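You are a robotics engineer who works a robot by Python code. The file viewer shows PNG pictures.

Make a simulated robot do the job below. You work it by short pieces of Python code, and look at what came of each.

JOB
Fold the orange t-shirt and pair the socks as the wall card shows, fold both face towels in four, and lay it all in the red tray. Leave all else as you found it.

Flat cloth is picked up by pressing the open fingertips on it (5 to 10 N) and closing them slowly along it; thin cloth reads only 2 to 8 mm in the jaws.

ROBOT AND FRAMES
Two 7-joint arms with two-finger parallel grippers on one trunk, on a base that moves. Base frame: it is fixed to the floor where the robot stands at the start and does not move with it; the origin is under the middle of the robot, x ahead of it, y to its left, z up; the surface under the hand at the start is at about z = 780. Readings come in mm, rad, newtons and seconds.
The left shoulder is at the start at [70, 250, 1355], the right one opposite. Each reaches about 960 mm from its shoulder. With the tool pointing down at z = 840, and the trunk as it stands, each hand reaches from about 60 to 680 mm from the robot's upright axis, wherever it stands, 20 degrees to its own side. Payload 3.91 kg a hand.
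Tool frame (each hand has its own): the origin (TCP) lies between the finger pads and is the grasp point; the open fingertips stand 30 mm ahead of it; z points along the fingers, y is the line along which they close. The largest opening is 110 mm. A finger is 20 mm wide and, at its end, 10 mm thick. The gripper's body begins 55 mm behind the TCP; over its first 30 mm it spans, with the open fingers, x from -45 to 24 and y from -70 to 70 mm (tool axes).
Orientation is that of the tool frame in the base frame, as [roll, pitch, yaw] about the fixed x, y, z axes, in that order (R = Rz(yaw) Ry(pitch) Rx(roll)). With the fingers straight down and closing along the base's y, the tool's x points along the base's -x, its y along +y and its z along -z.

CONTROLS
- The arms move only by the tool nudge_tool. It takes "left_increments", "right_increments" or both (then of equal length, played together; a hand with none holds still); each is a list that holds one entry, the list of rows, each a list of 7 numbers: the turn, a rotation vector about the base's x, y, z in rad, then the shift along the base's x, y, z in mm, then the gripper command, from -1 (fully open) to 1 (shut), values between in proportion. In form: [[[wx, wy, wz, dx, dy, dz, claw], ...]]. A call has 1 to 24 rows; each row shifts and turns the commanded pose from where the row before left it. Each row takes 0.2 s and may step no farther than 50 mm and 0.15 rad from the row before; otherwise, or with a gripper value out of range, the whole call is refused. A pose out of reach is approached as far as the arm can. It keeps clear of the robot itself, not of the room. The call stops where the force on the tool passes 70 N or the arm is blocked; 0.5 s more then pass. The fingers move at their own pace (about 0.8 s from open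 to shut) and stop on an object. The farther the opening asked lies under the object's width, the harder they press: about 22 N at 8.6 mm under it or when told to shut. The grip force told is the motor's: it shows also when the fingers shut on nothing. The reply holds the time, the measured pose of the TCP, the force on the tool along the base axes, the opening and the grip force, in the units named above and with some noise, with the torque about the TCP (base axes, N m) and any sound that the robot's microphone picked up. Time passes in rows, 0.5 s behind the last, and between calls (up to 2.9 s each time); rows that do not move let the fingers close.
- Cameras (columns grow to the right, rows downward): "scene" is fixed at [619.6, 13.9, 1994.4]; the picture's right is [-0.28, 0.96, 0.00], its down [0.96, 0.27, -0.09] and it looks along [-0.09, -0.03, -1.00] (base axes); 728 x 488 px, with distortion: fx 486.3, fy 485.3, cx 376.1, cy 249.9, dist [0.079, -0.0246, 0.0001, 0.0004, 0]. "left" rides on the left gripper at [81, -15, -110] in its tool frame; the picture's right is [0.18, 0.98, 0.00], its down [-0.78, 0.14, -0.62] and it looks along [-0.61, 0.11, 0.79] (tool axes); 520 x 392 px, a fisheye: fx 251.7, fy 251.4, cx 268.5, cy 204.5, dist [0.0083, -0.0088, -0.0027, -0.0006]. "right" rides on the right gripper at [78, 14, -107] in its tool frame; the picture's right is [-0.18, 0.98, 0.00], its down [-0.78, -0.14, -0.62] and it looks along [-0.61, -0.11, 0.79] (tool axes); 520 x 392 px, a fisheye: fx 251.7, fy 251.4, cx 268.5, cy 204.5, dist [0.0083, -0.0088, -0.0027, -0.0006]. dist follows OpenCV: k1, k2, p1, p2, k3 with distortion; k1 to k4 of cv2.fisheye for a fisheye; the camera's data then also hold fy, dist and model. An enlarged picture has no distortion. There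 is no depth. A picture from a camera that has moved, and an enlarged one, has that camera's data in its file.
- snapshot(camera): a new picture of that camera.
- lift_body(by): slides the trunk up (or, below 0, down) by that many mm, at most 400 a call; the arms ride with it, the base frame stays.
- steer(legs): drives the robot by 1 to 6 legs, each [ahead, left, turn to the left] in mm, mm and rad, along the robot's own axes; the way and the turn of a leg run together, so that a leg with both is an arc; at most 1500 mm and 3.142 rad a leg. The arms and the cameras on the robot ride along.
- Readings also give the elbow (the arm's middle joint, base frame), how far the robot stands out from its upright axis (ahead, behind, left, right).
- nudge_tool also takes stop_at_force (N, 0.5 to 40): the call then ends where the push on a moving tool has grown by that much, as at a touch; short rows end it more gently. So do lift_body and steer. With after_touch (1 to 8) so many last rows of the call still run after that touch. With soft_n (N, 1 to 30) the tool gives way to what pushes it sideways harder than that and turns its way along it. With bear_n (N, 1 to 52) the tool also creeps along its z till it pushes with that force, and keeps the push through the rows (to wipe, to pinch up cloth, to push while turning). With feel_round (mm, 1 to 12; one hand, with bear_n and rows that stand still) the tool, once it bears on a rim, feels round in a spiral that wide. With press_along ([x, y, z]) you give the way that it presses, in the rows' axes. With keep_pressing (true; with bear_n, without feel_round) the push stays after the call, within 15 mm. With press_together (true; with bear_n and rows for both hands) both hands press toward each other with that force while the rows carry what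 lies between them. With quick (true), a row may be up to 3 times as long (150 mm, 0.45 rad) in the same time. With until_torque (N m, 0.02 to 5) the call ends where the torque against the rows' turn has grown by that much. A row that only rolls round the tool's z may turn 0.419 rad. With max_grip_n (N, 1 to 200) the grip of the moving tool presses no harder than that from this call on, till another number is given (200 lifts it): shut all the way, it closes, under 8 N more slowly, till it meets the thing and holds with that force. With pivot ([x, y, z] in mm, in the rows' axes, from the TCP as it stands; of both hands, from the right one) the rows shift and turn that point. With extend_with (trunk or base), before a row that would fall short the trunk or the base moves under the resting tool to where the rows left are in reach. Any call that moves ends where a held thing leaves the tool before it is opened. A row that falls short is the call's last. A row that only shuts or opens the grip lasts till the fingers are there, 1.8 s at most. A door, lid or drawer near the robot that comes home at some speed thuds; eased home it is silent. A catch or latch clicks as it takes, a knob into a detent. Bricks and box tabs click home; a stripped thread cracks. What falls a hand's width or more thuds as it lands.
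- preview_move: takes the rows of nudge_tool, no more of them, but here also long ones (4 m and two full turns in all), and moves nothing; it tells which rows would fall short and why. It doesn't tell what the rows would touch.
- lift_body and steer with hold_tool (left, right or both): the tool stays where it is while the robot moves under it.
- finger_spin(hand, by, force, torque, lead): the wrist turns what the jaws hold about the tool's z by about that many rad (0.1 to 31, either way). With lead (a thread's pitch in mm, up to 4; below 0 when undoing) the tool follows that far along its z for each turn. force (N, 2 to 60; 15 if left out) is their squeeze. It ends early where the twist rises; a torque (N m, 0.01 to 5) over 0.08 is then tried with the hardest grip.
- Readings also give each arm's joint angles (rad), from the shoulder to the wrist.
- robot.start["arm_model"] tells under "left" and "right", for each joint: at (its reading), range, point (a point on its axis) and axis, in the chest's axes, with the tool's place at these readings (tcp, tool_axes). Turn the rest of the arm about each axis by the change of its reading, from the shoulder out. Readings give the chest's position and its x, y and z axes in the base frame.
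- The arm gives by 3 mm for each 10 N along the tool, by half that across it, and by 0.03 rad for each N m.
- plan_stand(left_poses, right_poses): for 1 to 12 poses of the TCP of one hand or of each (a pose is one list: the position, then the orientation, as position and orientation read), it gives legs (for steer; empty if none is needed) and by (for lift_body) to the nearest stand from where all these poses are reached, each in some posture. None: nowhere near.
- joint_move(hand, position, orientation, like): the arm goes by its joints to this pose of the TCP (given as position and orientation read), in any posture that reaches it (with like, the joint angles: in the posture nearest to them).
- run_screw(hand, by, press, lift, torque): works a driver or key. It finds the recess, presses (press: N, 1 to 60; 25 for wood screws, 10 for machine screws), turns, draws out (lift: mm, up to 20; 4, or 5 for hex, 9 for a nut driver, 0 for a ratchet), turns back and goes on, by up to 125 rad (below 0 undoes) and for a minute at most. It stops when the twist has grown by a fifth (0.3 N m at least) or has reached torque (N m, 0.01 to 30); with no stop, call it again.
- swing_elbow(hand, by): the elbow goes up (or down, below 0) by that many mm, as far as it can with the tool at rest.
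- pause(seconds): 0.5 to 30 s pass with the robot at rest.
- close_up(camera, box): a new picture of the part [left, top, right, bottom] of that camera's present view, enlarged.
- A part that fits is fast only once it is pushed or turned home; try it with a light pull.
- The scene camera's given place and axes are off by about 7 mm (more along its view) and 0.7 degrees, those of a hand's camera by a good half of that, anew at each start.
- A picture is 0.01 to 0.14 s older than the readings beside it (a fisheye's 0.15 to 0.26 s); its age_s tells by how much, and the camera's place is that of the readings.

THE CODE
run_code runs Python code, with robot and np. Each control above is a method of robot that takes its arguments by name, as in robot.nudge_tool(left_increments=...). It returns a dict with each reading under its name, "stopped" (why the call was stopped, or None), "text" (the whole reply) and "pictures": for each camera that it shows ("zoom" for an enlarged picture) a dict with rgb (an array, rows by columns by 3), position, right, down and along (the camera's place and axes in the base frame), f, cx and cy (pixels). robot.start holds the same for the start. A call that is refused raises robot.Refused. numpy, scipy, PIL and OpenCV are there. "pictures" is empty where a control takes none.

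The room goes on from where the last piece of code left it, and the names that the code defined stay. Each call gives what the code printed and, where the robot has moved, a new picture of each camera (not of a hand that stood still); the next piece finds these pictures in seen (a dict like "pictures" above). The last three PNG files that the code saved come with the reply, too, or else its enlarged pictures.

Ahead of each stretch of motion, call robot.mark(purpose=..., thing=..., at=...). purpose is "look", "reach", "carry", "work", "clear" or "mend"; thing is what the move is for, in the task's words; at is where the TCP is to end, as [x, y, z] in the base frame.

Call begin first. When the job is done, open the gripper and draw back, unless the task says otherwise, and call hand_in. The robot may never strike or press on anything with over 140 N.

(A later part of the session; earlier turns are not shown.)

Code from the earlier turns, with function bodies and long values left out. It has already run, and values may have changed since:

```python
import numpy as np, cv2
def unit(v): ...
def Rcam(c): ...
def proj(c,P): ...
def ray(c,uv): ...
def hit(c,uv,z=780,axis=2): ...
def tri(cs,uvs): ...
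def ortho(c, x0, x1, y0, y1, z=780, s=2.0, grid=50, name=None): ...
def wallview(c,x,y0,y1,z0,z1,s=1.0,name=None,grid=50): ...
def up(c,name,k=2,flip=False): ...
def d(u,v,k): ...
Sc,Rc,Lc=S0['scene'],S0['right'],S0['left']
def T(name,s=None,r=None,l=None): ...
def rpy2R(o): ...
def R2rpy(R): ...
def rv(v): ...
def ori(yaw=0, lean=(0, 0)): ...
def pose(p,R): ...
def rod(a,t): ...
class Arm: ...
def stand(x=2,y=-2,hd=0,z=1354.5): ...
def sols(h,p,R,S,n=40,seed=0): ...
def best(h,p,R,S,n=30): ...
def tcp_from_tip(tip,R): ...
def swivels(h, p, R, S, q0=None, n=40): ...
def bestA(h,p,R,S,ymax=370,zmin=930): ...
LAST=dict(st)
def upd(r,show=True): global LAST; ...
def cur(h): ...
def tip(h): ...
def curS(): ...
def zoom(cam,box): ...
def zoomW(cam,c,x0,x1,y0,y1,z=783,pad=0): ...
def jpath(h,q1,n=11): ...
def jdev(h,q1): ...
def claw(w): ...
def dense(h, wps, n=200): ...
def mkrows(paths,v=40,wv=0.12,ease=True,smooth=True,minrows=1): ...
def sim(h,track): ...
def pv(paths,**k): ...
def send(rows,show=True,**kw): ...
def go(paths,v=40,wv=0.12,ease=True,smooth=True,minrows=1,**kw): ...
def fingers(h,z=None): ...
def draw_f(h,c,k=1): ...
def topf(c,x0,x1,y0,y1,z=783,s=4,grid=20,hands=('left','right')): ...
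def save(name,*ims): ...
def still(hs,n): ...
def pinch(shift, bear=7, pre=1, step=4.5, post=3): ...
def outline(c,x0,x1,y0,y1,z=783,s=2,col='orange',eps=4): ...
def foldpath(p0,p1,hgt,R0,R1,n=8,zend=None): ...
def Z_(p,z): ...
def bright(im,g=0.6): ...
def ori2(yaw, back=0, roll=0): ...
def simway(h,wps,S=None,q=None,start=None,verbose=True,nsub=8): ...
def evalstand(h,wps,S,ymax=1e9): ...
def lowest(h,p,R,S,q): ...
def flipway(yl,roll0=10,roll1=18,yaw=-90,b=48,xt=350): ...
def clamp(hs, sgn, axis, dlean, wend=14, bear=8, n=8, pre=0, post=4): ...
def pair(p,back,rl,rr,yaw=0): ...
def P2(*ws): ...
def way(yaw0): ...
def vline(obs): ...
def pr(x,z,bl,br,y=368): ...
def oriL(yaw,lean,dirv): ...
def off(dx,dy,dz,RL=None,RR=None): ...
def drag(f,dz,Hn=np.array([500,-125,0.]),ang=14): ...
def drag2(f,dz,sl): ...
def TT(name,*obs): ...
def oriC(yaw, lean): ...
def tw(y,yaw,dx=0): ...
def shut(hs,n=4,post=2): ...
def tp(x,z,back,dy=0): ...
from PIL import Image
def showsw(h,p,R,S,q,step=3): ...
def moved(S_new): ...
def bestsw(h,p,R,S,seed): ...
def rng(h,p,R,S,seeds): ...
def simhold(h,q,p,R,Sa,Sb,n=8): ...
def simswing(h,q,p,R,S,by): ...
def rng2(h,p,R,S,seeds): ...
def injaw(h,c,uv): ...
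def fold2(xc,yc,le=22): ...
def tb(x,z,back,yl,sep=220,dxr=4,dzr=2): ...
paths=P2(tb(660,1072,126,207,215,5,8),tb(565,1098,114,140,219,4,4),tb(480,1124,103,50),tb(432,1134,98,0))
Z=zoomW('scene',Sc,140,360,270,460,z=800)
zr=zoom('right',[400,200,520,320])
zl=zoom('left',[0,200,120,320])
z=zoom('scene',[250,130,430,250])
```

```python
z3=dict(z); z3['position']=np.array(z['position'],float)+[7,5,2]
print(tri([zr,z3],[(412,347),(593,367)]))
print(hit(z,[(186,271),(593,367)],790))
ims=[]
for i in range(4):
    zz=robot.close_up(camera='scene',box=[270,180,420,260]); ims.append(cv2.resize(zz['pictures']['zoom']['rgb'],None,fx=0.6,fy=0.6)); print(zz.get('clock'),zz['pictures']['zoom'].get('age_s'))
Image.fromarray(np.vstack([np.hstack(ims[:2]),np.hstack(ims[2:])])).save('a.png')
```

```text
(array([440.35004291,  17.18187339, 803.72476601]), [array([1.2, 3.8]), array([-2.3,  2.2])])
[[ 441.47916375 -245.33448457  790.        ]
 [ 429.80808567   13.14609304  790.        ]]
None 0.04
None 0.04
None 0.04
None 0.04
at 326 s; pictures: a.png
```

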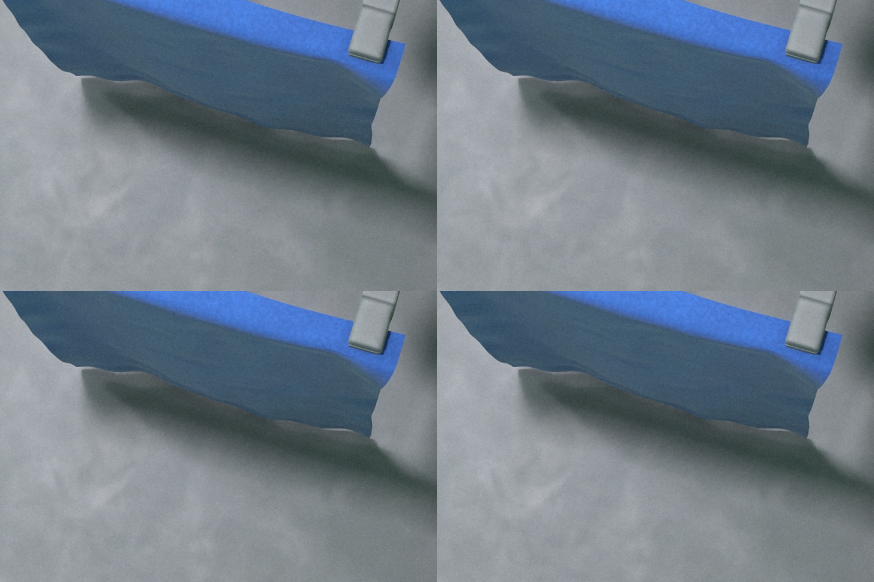

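```python
YB=-6
def tb2(x,z,b): return tb(x,z,b,YB,218,4,1.5)
robot.mark(purpose='work',thing='blue face towel (fold in half)',at=[498,YB,865])
paths=P2(tb2(434,1114,97),tb2(488,1060,87),tb2(565,987,70),tb2(635,927,55))
p2=P2(tb2(580,900,50),tb2(520,845,48))
if pv({h:paths[h]+p2[h] for h in paths},v=24,wv=0.09):
    r=go(paths,v=22,wv=0.09,show=False)
    Z=zoomW('scene',Sc,400,700,-290,70); A=bright(ortho(Z,400,700,-290,70,z=783,s=1.6,grid=20),.8)
    r=go(p2,v=20,wv=0.09)
    Z=zoomW('scene',Sc,400,700,-290,70); save('a.png',A,bright(ortho(Z,400,700,-290,70,z=783,s=1.6,grid=20),.8))
```

```text
rows 19
  sim left elb end [ 35. 176. 964.] ymax 180.0 zmin 964.0 margin 0.24 err 0.3 q [-0.05  0.02 -0.55  1.76 -0.46 -0.98 -0.94]
  sim right elb end [ 222. -555. 1085.] ymax -541.0 zmin 1085.0 margin 0.13 err 0.2 q [ 0.5   0.69 -1.32  1.87 -0.2  -1.17 -0.09]
  preview: every row is in reach
t 332.2 stopped None
  left p [497.3  -6.5 864.9] tip [519.5  -6.4 844.8] o [2.31 0.   1.58] F [0.2, -0.3, -0.2] w 3.1 g 13.7 
     elb [36.0, 180.9, 964.9] q [-0.06  0.03 -0.56  1.77 -0.47 -1.   -0.92]
  right p [ 500.8 -224.4  866.9] tip [ 523.1 -224.5  846.8] o [-2.31 -0.   -1.57] F [-1.2, 0.5, -1.0] w 3.1 g 22.2 
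     elb [223.0, -556.0, 1086.1] q [ 0.49  0.7  -1.33  1.89 -0.2  -1.18 -0.08]
  base [-20.7, -71.8, 0.035] chest [-16.3, -74.4, 1365.2]
   ["left joints allow a turn about the tool's z of: [3.84, -0.524]", "right joints allow a turn about the tool's z of: [3.665, -3.84]", 'stops so far: 1']
at 332 s; pictures: scene, right, left, a.png
```

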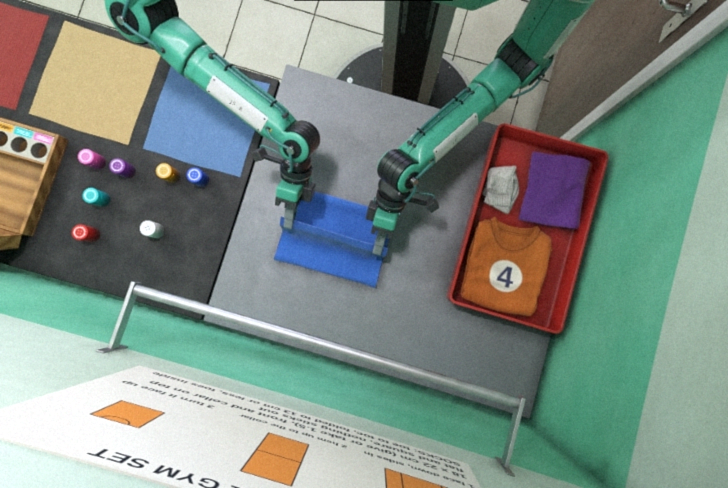

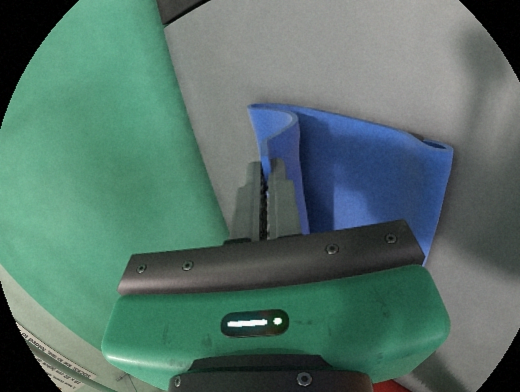

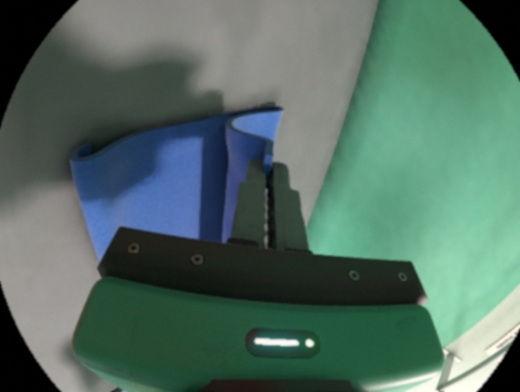

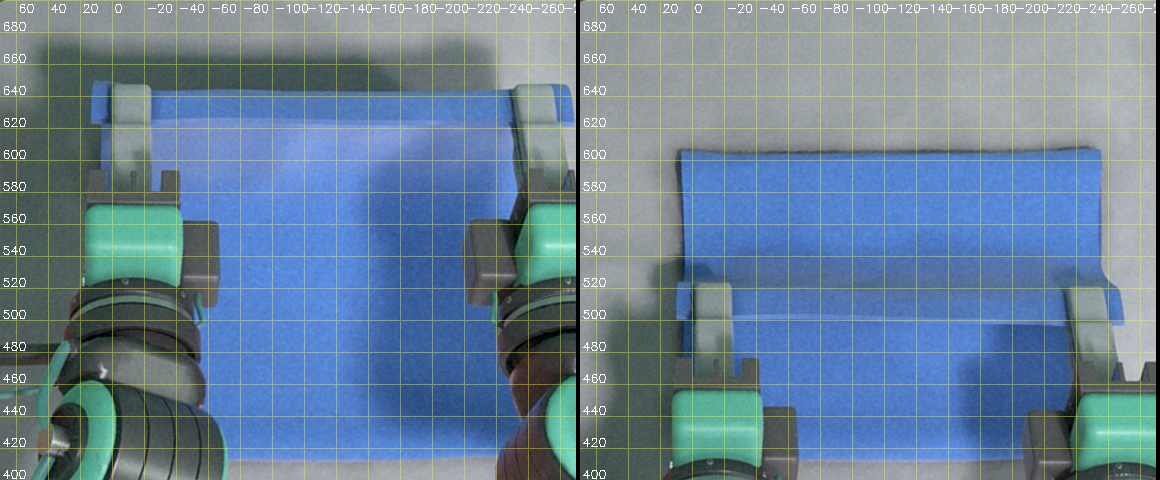

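```python
zl=zoom('left',[55,115,145,205]); zr=zoom('right',[385,110,475,200]); save('a.png',bright(zl['rgb'],.7),bright(zr['rgb'],.7))
Z=zoomW('scene',Sc,360,640,-290,70); save('b.png',bright(ortho(Z,360,640,-290,70,z=787,s=2.8,grid=20),.8))
```

```text
at 332 s; pictures: a.png, b.png
```

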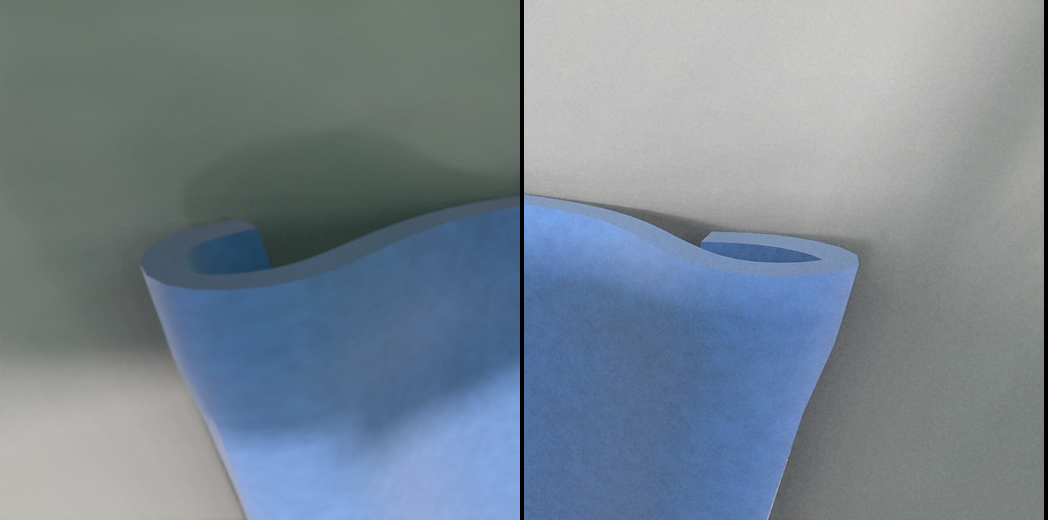

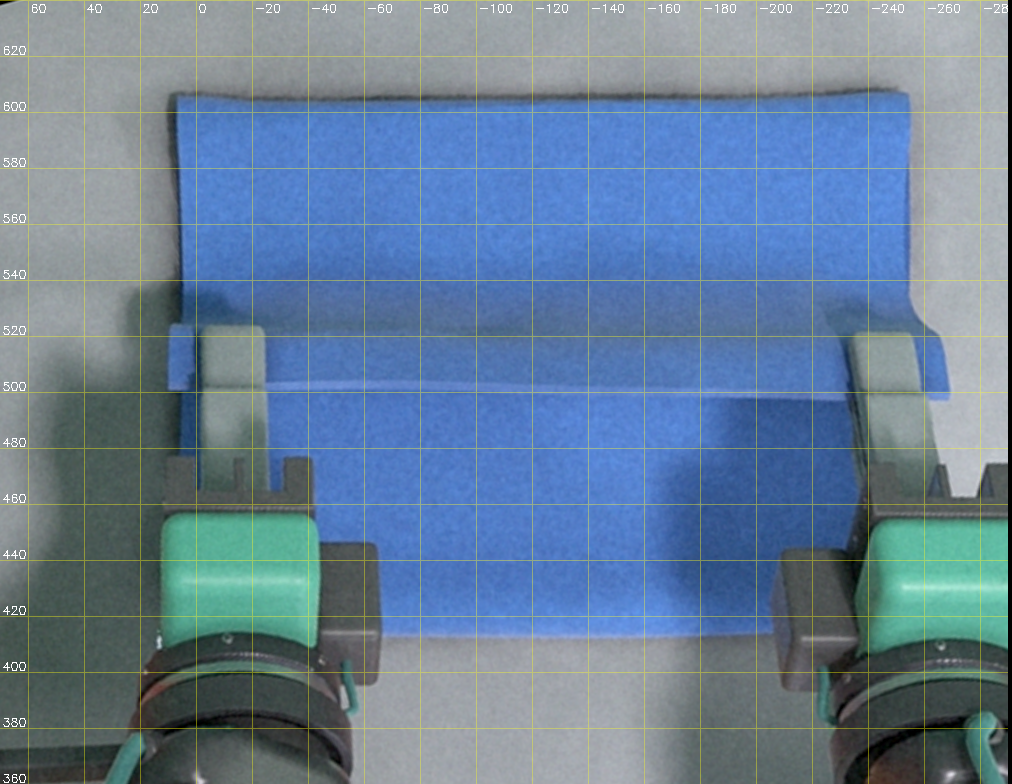

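```python
robot.mark(purpose='mend',thing='blue face towel (roll out the tucked edge)',at=[688,YB,957])
paths=P2(tb2(590,900,52),tb2(660,932,56),tb2(712,942,60))
if pv(paths,v=22,wv=0.09):
    r=go(paths,v=22,wv=0.09)
    zl=zoom('left',[0,100,200,300]); zr=zoom('right',[320,80,520,280]); save('a.png',bright(zl['rgb'],.7),bright(zr['rgb'],.7))
    Z=zoomW('scene',Sc,360,760,-290,70); save('b.png',bright(ortho(Z,360,760,-290,70,z=785,s=2,grid=20),.8))
```

```text
rows 11
  sim left elb end [194. 158. 996.] ymax 180.0 zmin 965.0 margin 0.36 err 0.1 q [ 0.35 -0.04 -0.49  1.45 -0.42 -0.86 -0.94]
  sim right elb end [ 306. -515. 1118.] ymax -515.0 zmin 1086.0 margin 0.64 err 0.1 q [ 0.75  0.58 -1.23  1.58 -0.13 -0.98 -0.19]
  preview: every row is in reach
t 334.9 stopped None
  left p [686.3  -6.2 957.1] tip [712.3  -6.1 942.1] o [ 2.1  -0.    1.57] F [-0.6, -0.9, -0.7] w 3.1 g 13.9 
     elb [193.0, 161.0, 995.0] q [ 0.34 -0.03 -0.5   1.47 -0.42 -0.87 -0.94]
  right p [ 690.3 -224.8  959.2] tip [ 716.3 -224.6  944.2] o [-2.09  0.   -1.56] F [-1.9, 0.6, -1.4] w 3.1 g 22.2 
     elb [305.1, -519.2, 1120.0] q [ 0.75  0.59 -1.24  1.6  -0.13 -0.98 -0.18]
  base [-20.7, -71.8, 0.035] chest [-14.5, -74.2, 1365.2]
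   ["left joints allow a turn about the tool's z of: [3.84, -0.349]", "right joints allow a turn about the tool's z of: [3.316, -3.84]", 'stops so far: 1']
at 335 s; pictures: scene, right, left, a.png, b.png
```

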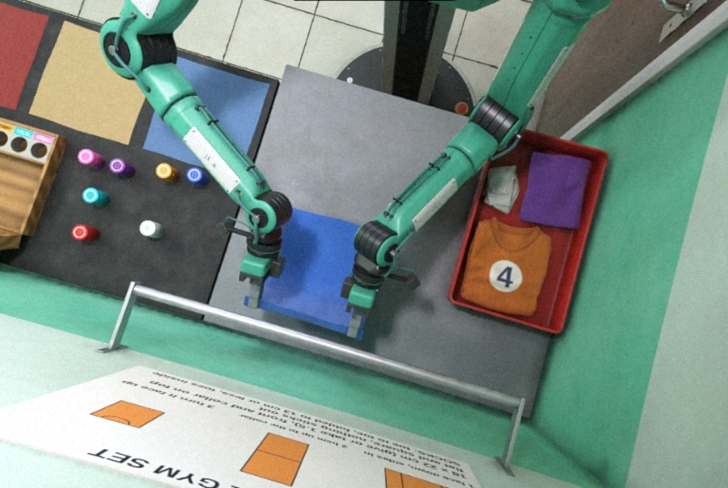

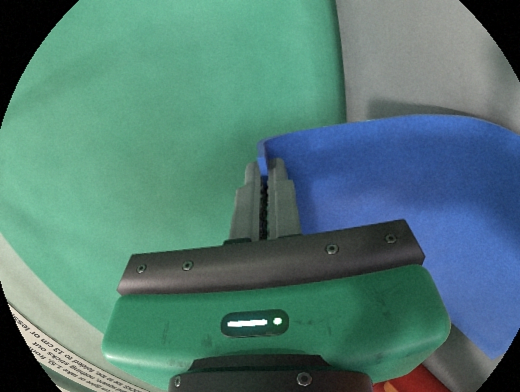

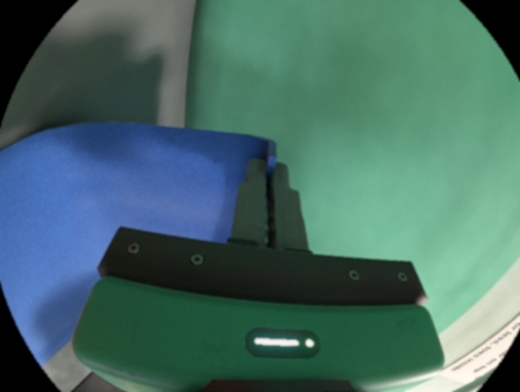

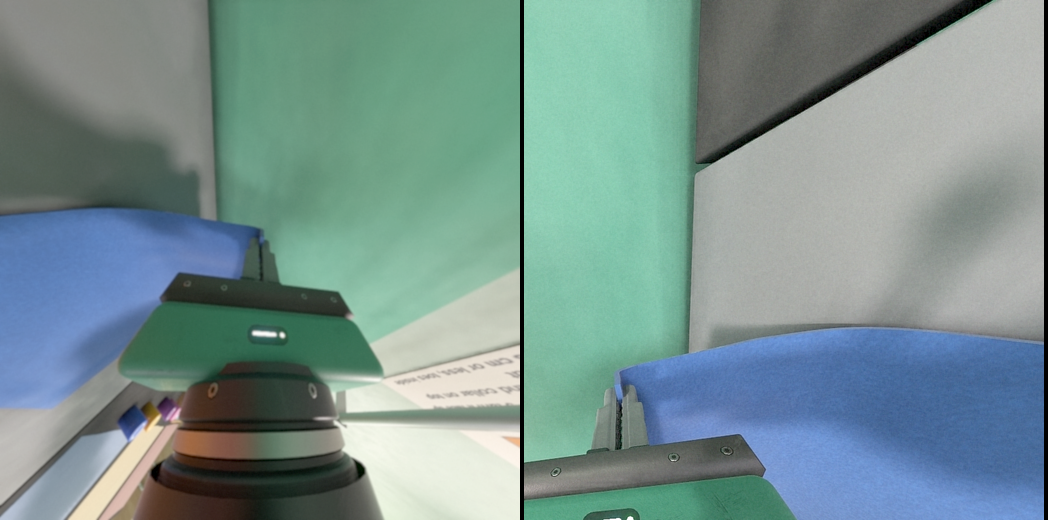

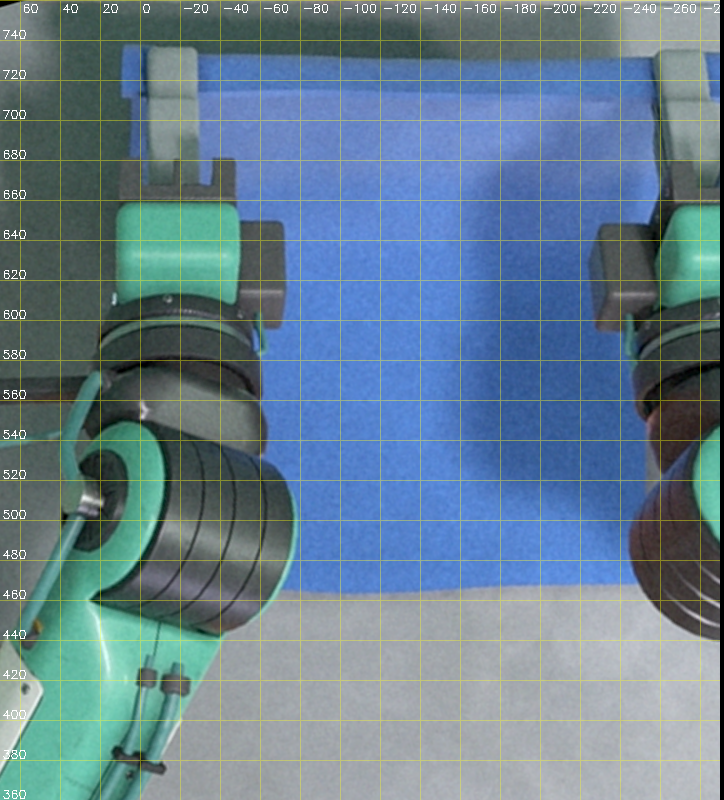

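```python
Z=zoom('scene',[285,195,375,240]); save('a.png',bright(Z['rgb'],.7))
```

```text
at 335 s; pictures: a.png
```

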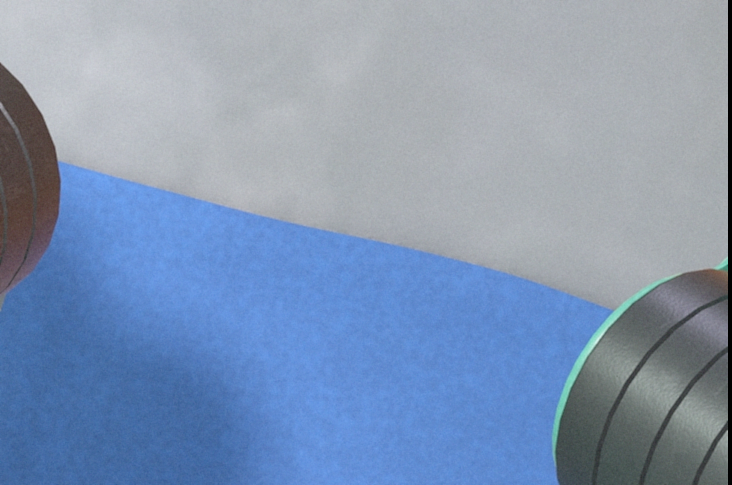

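```python
robot.mark(purpose='work',thing='blue face towel (fold in half)',at=[465,YB,821])
paths=P2(tb2(665,922,55),tb2(610,893,50),tb2(545,842,48))
if pv(paths,v=20,wv=0.09):
    r=go(paths,v=20,wv=0.09)
    zl=zoom('left',[70,80,320,240]); zr=zoom('right',[210,70,470,240]); save('a.png',bright(zl['rgb'],.8),bright(zr['rgb'],.8))
    Z=zoomW('scene',Sc,420,700,-290,70); save('b.png',bright(ortho(Z,420,700,-290,70,z=785,s=2.6,grid=20),.8))
```

```text
rows 11
  sim left elb end [ 62. 180. 966.] ymax 180.0 zmin 966.0 margin 0.37 err 0.3 q [ 0.01  0.03 -0.56  1.7  -0.44 -0.98 -0.92]
  sim right elb end [ 236. -549. 1087.] ymax -518.0 zmin 1087.0 margin 0.7 err 0.3 q [ 0.53  0.67 -1.32  1.81 -0.17 -1.13 -0.1 ]
  preview: every row is in reach
t 337.9 stopped None
  left p [522.3  -5.9 861.9] tip [544.7  -6.  841.9] o [2.3  0.   1.57] F [0.2, -0.7, -0.4] w 3.1 g 14.0 
     elb [58.0, 181.2, 965.1] q [-0.    0.03 -0.56  1.71 -0.44 -0.97 -0.93]
  right p [ 526.3 -223.6  863. ] tip [ 548.6 -223.7  842.9] o [-2.3  -0.   -1.57] F [-1.2, 0.3, -1.0] w 3.1 g 22.5 
     elb [233.0, -548.0, 1084.9] q [ 0.52  0.67 -1.31  1.82 -0.18 -1.14 -0.1 ]
  base [-20.7, -71.8, 0.035] chest [-16.1, -74.1, 1364.9]
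   ["left joints allow a turn about the tool's z of: [3.84, -0.524]", "right joints allow a turn about the tool's z of: [3.665, -3.84]", 'stops so far: 1']
at 338 s; pictures: scene, right, left, a.png, b.png
```

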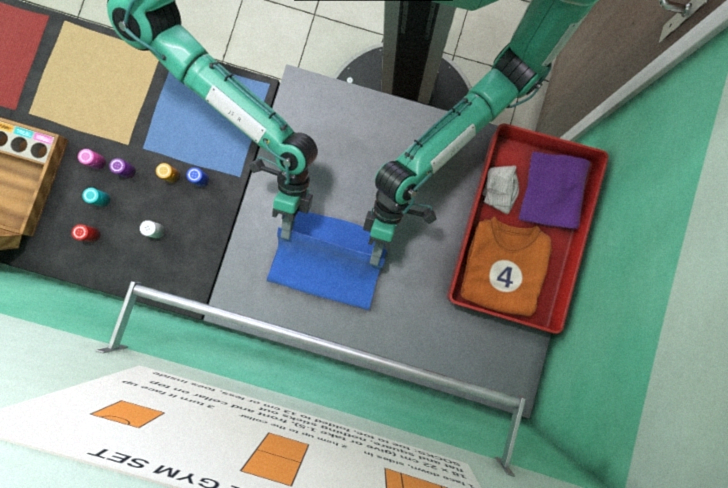

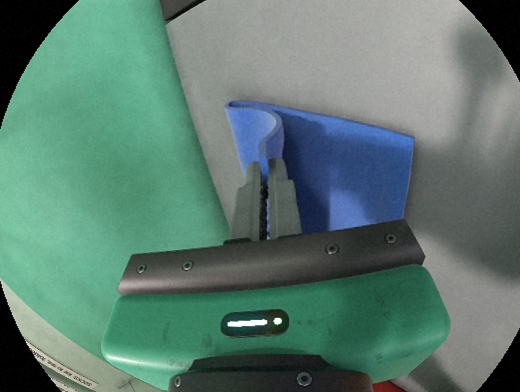

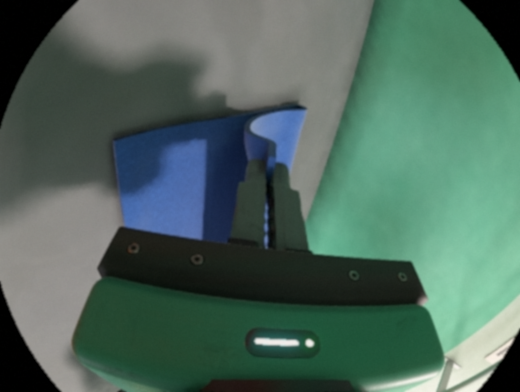

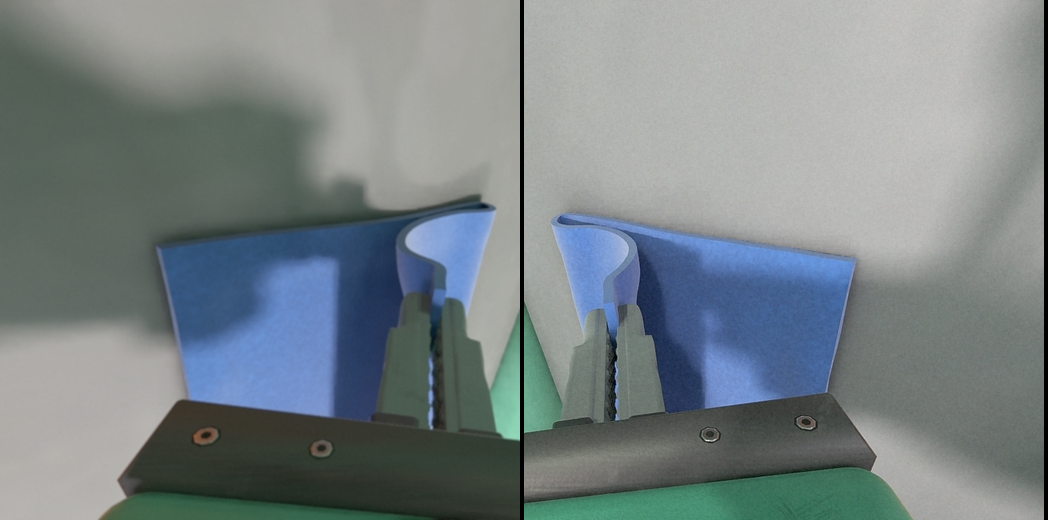

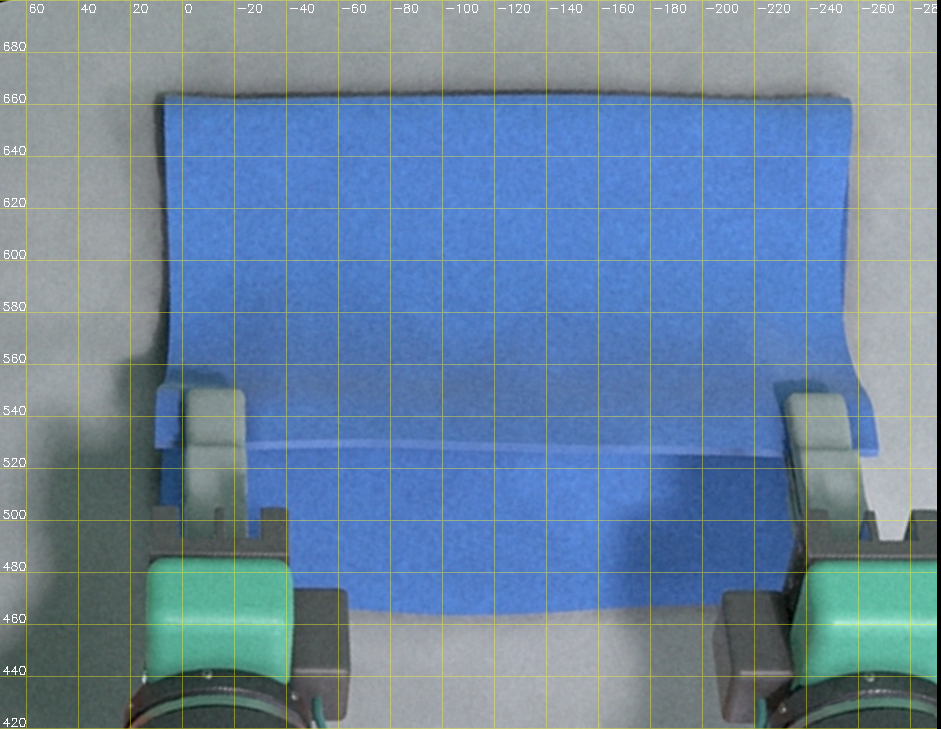

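```python
cl=hit(zl,(157,246),783)[0]; cr=hit(zr,(856-524,259),784)[0]; print(cl,cr)
el=cl[:2]+[20,-19.5]; er=cr[:2]+[17,16.5]; print(el,er,el[1]-er[1])
if el[1]-er[1]>219: m=(el[1]+er[1])/2; el[1]=m+109.5; er[1]=m-109.5
ml=(tip('left')[:2]+el)/2; mr=(tip('right')[:2]+er)/2
P={'left':[([*ml,825],ori2(-90,48),0),([*el,801],ori2(-90,48),0)],'right':[([*mr,826.5],ori2(90,48),0),([*er,802.5],ori2(90,48),0)]}
if pv(P,v=16): r=go(P,v=16)
zl=zoom('left',[190,100,370,220]); zr=zoom('right',[160,90,340,210]); save('a.png',zl['rgb'],zr['rgb'])
Z=zoomW('scene',Sc,420,700,-290,70); save('b.png',bright(ortho(Z,420,700,-290,70,z=785,s=2.6,grid=20),.8))
```

```text
[467.73465158  13.53018989 783.        ] [ 478.97537482 -241.59660848  784.        ]
[487.73465158  -5.96981011] [ 495.97537482 -225.09660848] 219.1267983693961
rows 6
  sim left elb end [  7. 185. 966.] ymax 185.0 zmin 965.0 margin 0.43 err 0.3 q [-0.13  0.05 -0.57  1.71 -0.55 -0.88 -0.84]
  sim right elb end [ 202. -550. 1070.] ymax -547.0 zmin 1070.0 margin 0.69 err 0.2 q [ 0.42  0.67 -1.35  1.81 -0.31 -1.12 -0.01]
  preview: every row is in reach
t 339.5 stopped None
  left p [465.5  -6.1 821.4] tip [487.7  -6.1 801.2] o [2.31 0.   1.58] F [0.1, -1.1, -0.1] w 3.1 g 14.4 
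     elb [6.0, 186.0, 965.9] q [-0.13  0.05 -0.57  1.72 -0.55 -0.89 -0.84]
  right p [ 474.1 -224.1  822.3] tip [ 496.4 -224.2  802.2] o [-2.3  -0.   -1.57] F [-1.2, 0.7, -1.1] w 3.1 g 22.4 
     elb [204.1, -550.1, 1070.1] q [ 0.42  0.67 -1.36  1.82 -0.31 -1.13 -0.01]
  base [-20.7, -71.8, 0.035] chest [-16.6, -74.1, 1364.5]
   ["left joints allow a turn about the tool's z of: [3.84, -0.698]", "right joints allow a turn about the tool's z of: [3.84, -3.84]", 'stops so far: 1']
at 340 s; pictures: scene, right, left, a.png, b.png
```

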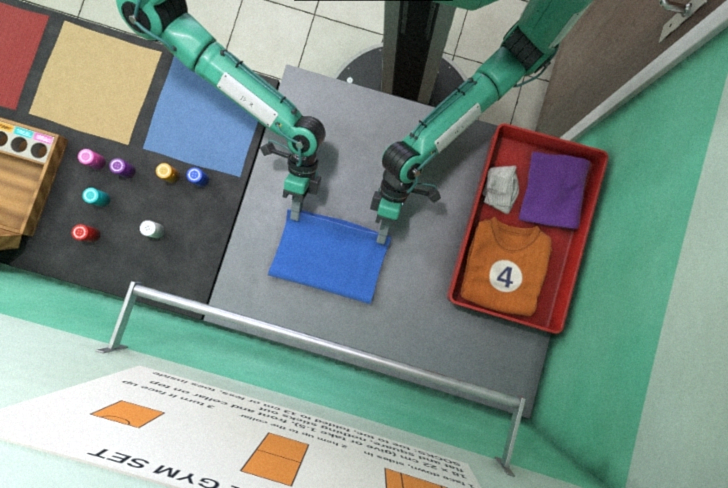

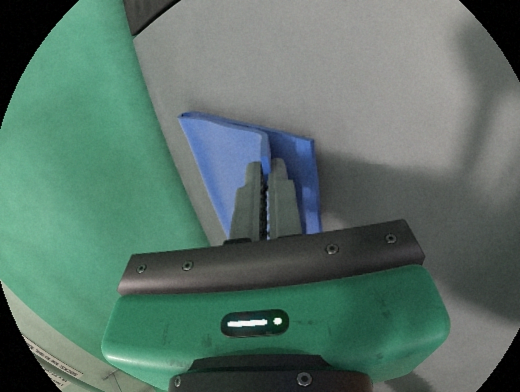

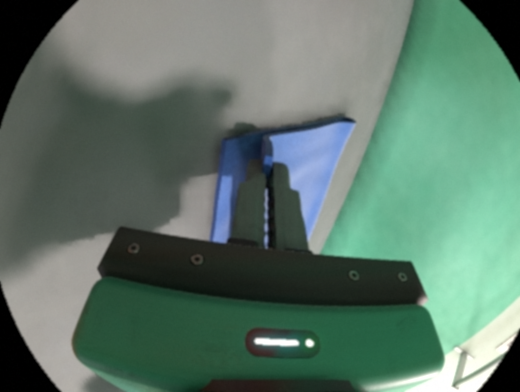

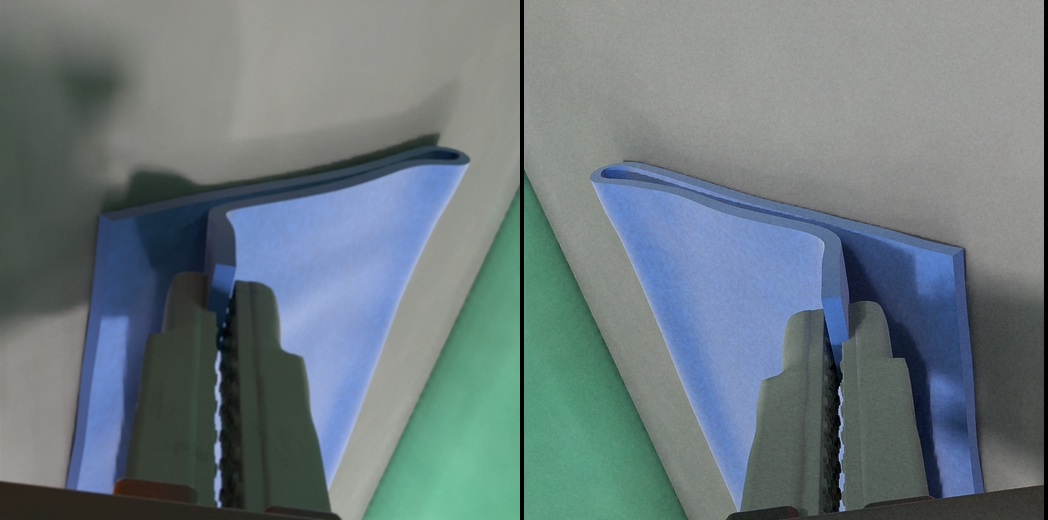

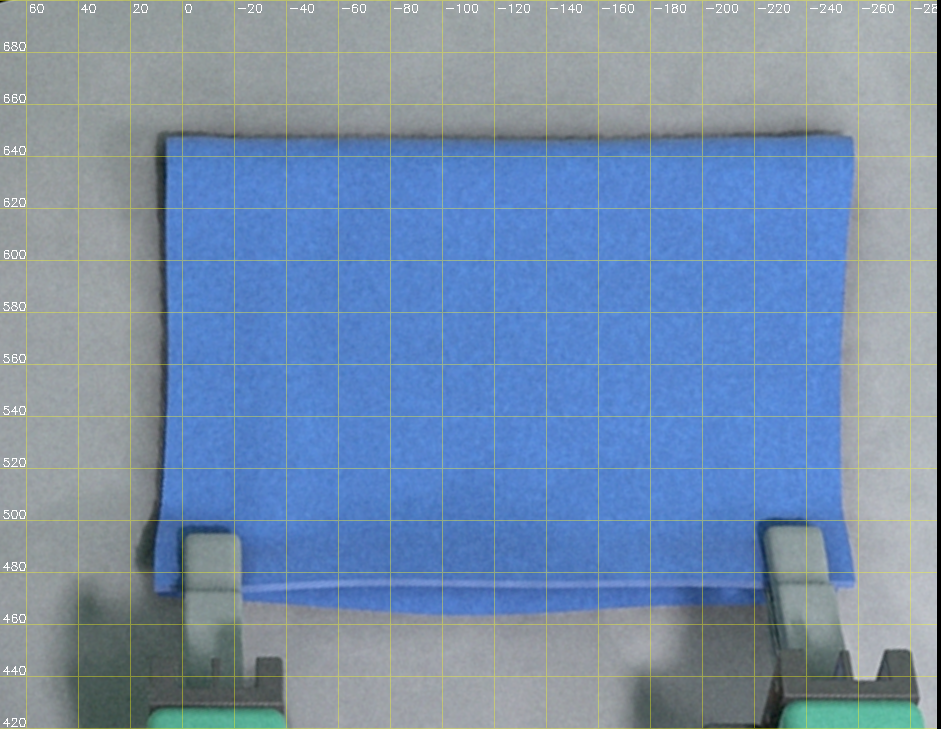

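```python
robot.mark(purpose='clear',thing='blue face towel (let go of the corners)',at=[425,-40,870])
xl,yl=tip('left')[:2]; xr,yr=tip('right')[:2]
P={'left':[([xl-4,yl,803],ori2(-90,48),14),([xl-23,yl,807],ori2(-90,47),24),([xl-47,yl-2,816],ori2(-88,42),28),([xl-48,yl-45,845],ori2(-70,28),36)],
   'right':[([xr-4,yr,804],ori2(90,48),14),([xr-24,yr,808],ori2(90,47),24),([xr-48,yr-3,817],ori2(91,42),28),([xr-28,yr-28,850],ori2(106,26),36)]}
if pv(P,v=16,wv=0.11): r=go(P,v=16,wv=0.11)
Z=zoomW('scene',Sc,420,700,-290,70); save('b.png',bright(ortho(Z,420,700,-290,70,z=786,s=2.6,grid=20),.8)); _=outline(Z,420,700,-290,70,z=786,col='blue')
Lw=[([488,-232,826],ori(0,(-2,-7))),([488,-232,783],ori(0,(-2,-7))),([488,-218,783],ori(0,(-2,-16))),([488,-120,875],ori(0,(-2,3))),([488,-22,805],ori(0,(-2,22))),([488,28,808],ori(0,(-2,4))),([490,30,842],ori(0,(-2,2)))]
Rw=[([626,-238,826],ori(180,(3,-7))),([626,-238,783],ori(180,(3,-7))),([626,-224,783],ori(180,(3,-16))),([626,-125,875],ori(180,(3,3))),([626,-25,805],ori(180,(3,20))),([626,25,808],ori(180,(3,0)))]
S_a=(-20.7,-74,0.035,1364.5)
for zt in (1364.5,1320,1290):
    S_b=(-20.7,-74,0.035,zt); S=stand(*S_b); print('trunk',zt)
    for by in (70,100,130):
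        t=simswing('left',np.array(LAST['left_joint angles']),tip('left'),cur('left')[1],stand(*S_a),by)
        ql,Pl,e=simhold('left',t[0],tip('left'),cur('left')[1],S_a,S_b)
        o=simway('left',Lw,S=S,q=ql,verbose=False); print('  L',by,t[1][3].round(),'ymax',round(max(x[2] for x in o)),'m',[f'{x[3]:.2f}' for x in o],o[2][1][3].round(),o[4][1][3].round())
    qr,Pr,e=simhold('right',np.array(LAST['right_joint angles']),tip('right'),cur('right')[1],S_a,S_b)
    o=simway('right',Rw,S=S,q=qr,verbose=False); print('  R',[f'{x[3]:.2f}/{x[4]:.0f}' for x in o])
```

```text
rows 8
  sim left elb end [  2.  96. 975.] ymax 189.0 zmin 966.0 margin 0.22 err 0.2 q [-0.15 -0.18 -0.51  1.85 -0.42 -1.35 -0.82]
  sim right elb end [ 242. -589. 1132.] ymax -549.0 zmin 1070.0 margin 0.51 err 0.2 q [ 0.63  0.8  -1.39  1.99  0.33 -1.26 -0.49]
  preview: every row is in reach
t 341.5 stopped None
  left p [425.7 -50.9 871.7] tip [439.8 -50.9 845.2] o [2.68 0.16 1.88] F [0.3, -0.3, -0.3] w 36.0 g 0.0 
     elb [4.1, 104.0, 974.0] q [-0.15 -0.16 -0.53  1.86 -0.42 -1.36 -0.81]
  right p [ 455.4 -253.6  877.1] tip [ 468.5 -253.4  850.1] o [-2.7  -0.12 -1.32] F [-0.7, -0.2, -0.8] w 36.0 g 0.0 
     elb [243.0, -590.9, 1134.0] q [ 0.64  0.81 -1.39  2.01  0.32 -1.26 -0.48]
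  base [-20.7, -71.8, 0.035] chest [-15.9, -74.6, 1364.9]
   ["left joints allow a turn about the tool's z of: [4.189, 0.0]", "right joints allow a turn about the tool's z of: [4.538, -3.316]", 'stops so far: 1']
(646,-258) (648,6) (479,10) (467,8) (468,-46) (464,-132) (468,-252)
  rect [ 556. -124.] [184. 267.] 0.0 fill 0.96
trunk 1364.5
  L 70 [ 239.  306. 1042.] ymax 290 m ['0.04', '0.02', '0.00', '0.08', '0.31', '0.43', '0.33'] [ 274.   15. 1086.] [ 181.  279. 1004.]
  L 100 [ 282.  314. 1076.] ymax 294 m ['0.09', '0.06', '0.00', '0.08', '0.32', '0.44', '0.34'] [ 276.   16. 1087.] [ 185.  284. 1007.]
  L 130 [ 303.  314. 1095.] ymax 312 m ['0.11', '0.08', '0.02', '0.10', '0.36', '0.49', '0.39'] [ 285.   21. 1093.] [ 201.  304. 1020.]
  R ['0.56/0', '0.50/0', '0.38/0', '0.46/0', '0.00/44', '0.00/1']
trunk 1320
  L 70 [ 239.  306. 1042.] ymax 270 m ['0.05', '0.04', '0.00', '0.06', '0.15', '0.25', '0.15'] [ 259.   16. 1029.] [159. 231. 942.]
  L 100 [ 282.  314. 1076.] ymax 294 m ['0.11', '0.09', '0.04', '0.11', '0.21', '0.33', '0.23'] [ 283.   32. 1040.] [188. 283. 963.]
  L 130 [ 303.  314. 1095.] ymax 313 m ['0.13', '0.11', '0.06', '0.13', '0.26', '0.38', '0.28'] [ 295.   38. 1048.] [204. 306. 978.]
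  R ['0.49/0', '0.56/0', '0.45/0', '0.52/0', '0.16/0', '0.18/0']
trunk 1290
  L 70 [ 239.  306. 1042.] ymax 269 m ['0.05', '0.05', '0.01', '0.04', '0.07', '0.17', '0.07'] [262.  21. 999.] [163. 225. 912.]
  L 100 [ 282.  314. 1076.] ymax 293 m ['0.11', '0.10', '0.06', '0.10', '0.14', '0.25', '0.16'] [ 288.   38. 1012.] [192. 280. 934.]
  L 130 [ 303.  314. 1095.] ymax 314 m ['0.14', '0.13', '0.08', '0.14', '0.19', '0.31', '0.21'] [ 302.   45. 1020.] [208. 305. 950.]
  R ['0.44/0', '0.59/0', '0.49/0', '0.54/0', '0.22/0', '0.23/0']
at 342 s; pictures: scene, right, left, b.png
```

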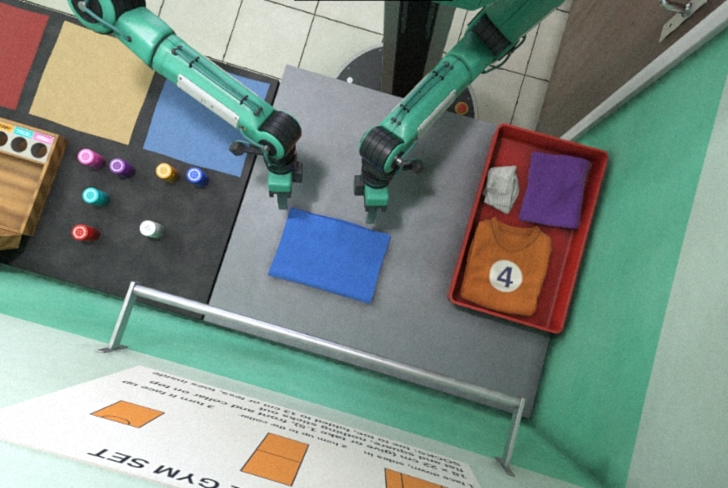

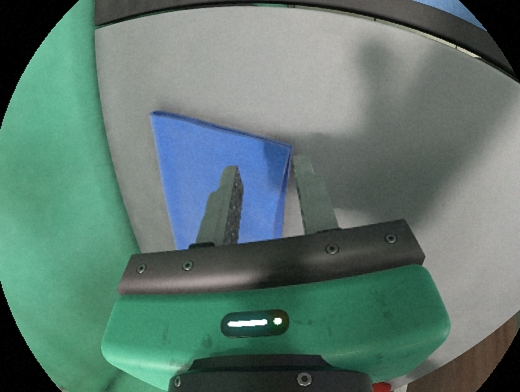

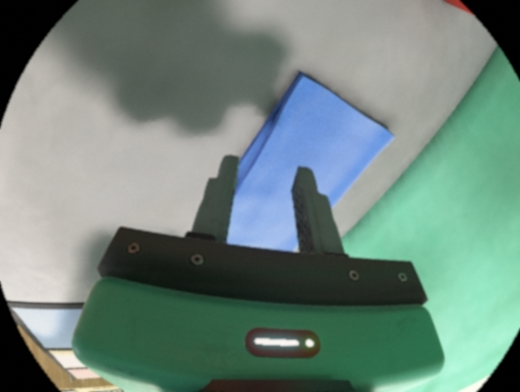

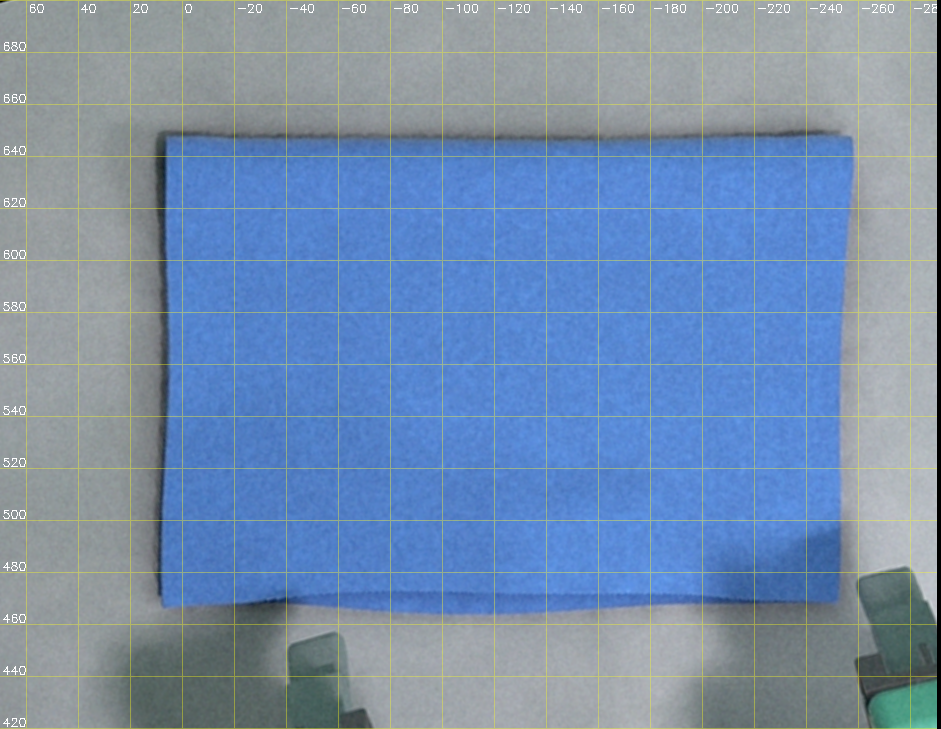

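```python
t=lowest('left',tip('left'),cur('left')[1],curS(),LAST['left_joint angles']); print('lowest',t[1][3].round())
S_b=(-20.7,-74,0.035,1300); S=stand(*S_b)
ql,Pl,e=simhold('left',np.array(LAST['left_joint angles']),tip('left'),cur('left')[1],S_a,S_b); print(Pl[3].round(),ql.round(2))
t=lowest('left',tip('left'),cur('left')[1],S,ql); print('lowest',t[1][3].round())
RLt=ori(-1,(-2,-7)); RRt=ori(178,(3,-7))
s=swivels('left',tcp_from_tip(np.array([488,-232,830.]),RLt),RLt,S,q0=np.array([0.8,-0.25,-1.29,1.09,0.59,-1.83,1.28]))
for t in sorted(s,key=lambda t:t[1][3,2])[::1]:
    o=simway('left',Lw[1:],S=S,q=t[0],start=(np.array([488,-232,830.]),RLt),verbose=False)
    print(t[1][3].round(),t[0].round(2),'ymax',round(max(x[2] for x in o)),[f'{x[3]:.2f}' for x in o])
P={'left':[([460,-140,848],ori(-36,(-14,-3)),40),([488,-232,828],RLt,42)],'right':[([560,-250,852],ori(145,(-8,-4)),40),([628,-240,828],RRt,42)]}
pv(P,v=32,wv=0.125)
```

```text
lowest [ 59. 183. 965.]
[ 18.  88. 911.] [-0.11 -0.2  -0.54  1.97 -0.43 -1.52 -0.86]
lowest [ 73. 170. 902.]
[240.  18. 995.] [ 0.53 -0.4  -0.81  1.13  0.03 -1.84  0.82] ymax 237 ['0.00', '0.00', '0.05', '0.09', '0.19', '0.09']
[255.  31. 998.] [ 0.57 -0.36 -0.88  1.13  0.13 -1.83  0.88] ymax 239 ['0.04', '0.00', '0.05', '0.09', '0.19', '0.09']
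[ 270.   43. 1004.] [ 0.62 -0.33 -0.95  1.13  0.23 -1.82  0.94] ymax 264 ['0.07', '0.03', '0.08', '0.12', '0.22', '0.12']
[ 284.   53. 1011.] [ 0.66 -0.3  -1.03  1.13  0.33 -1.81  1.  ] ymax 286 ['0.09', '0.05', '0.11', '0.15', '0.27', '0.17']
[ 299.   63. 1020.] [ 0.71 -0.27 -1.1   1.13  0.43 -1.79  1.05] ymax 307 ['0.12', '0.07', '0.13', '0.19', '0.31', '0.21']
[ 314.   72. 1030.] [ 0.76 -0.25 -1.18  1.13  0.53 -1.76  1.11] ymax 325 ['0.14', '0.08', '0.15', '0.24', '0.36', '0.27']
[ 342.   85. 1057.] [ 0.87 -0.22 -1.34  1.13  0.72 -1.69  1.2 ] ymax 354 ['0.16', '0.11', '0.17', '0.35', '0.48', '0.39']
[ 355.   89. 1072.] [ 0.93 -0.21 -1.42  1.13  0.82 -1.65  1.25] ymax 365 ['0.17', '0.11', '0.18', '0.42', '0.54', '0.45']
[ 367.   92. 1089.] [ 0.99 -0.2  -1.5   1.13  0.91 -1.6   1.29] ymax 373 ['0.18', '0.11', '0.18', '0.48', '0.61', '0.52']
[ 378.   93. 1106.] [ 1.04 -0.2  -1.59  1.13  1.   -1.55  1.32] ymax 379 ['0.18', '0.11', '0.18', '0.56', '0.68', '0.59']
[ 387.   92. 1125.] [ 1.1  -0.2  -1.67  1.13  1.09 -1.5   1.35] ymax 382 ['0.17', '0.10', '0.18', '0.63', '0.75', '0.66']
[ 396.   89. 1144.] [ 1.16 -0.21 -1.75  1.13  1.18 -1.44  1.38] ymax 382 ['0.16', '0.09', '0.17', '0.64', '0.81', '0.74']
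[ 403.   85. 1164.] [ 1.22 -0.22 -1.84  1.13  1.27 -1.38  1.4 ] ymax 379 ['0.15', '0.08', '0.15', '0.63', '0.72', '0.72']
[ 408.   79. 1183.] [ 1.28 -0.24 -1.92  1.13  1.36 -1.32  1.42] ymax 374 ['0.13', '0.06', '0.13', '0.61', '0.60', '0.60']
[ 411.   71. 1203.] [ 1.33 -0.26 -2.    1.13  1.46 -1.26  1.43] ymax 365 ['0.11', '0.04', '0.11', '0.57', '0.49', '0.49']
[ 413.   62. 1222.] [ 1.38 -0.29 -2.09  1.13  1.55 -1.2   1.43] ymax 353 ['0.08', '0.01', '0.08', '0.46', '0.37', '0.37']
[ 413.   51. 1240.] [ 1.44 -0.32 -2.17  1.13  1.64 -1.14  1.43] ymax 346 ['0.05', '0.00', '0.06', '0.41', '0.32', '0.32']
[ 411.   39. 1257.] [ 1.48 -0.35 -2.24  1.13  1.74 -1.07  1.42] ymax 346 ['0.02', '0.00', '0.06', '0.41', '0.32', '0.32']
[ 408.   27. 1273.] [ 1.53 -0.39 -2.32  1.13  1.83 -1.02  1.41] ymax 346 ['0.00', '0.00', '0.06', '0.41', '0.32', '0.32']
[ 406.   23. 1277.] [ 1.54 -0.4  -2.34  1.13  1.86 -1.    1.4 ] ymax 346 ['0.00', '0.00', '0.06', '0.41', '0.32', '0.32']
rows 12
  sim left elb end [ 231.   15. 1053.] ymax 103.0 zmin 974.0 margin 0.0 err 0.1 q [ 0.49 -0.4  -0.8   0.99 -0.01 -1.67  0.81]
  sim right elb end [ 375. -486. 1185.] ymax -486.0 zmin 1134.0 margin 0.52 err 0.0 q [ 1.04  0.5  -1.52  1.16  1.35 -1.16 -2.41]
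  preview: every row is in reach
at 342 s; pictures: scene
```

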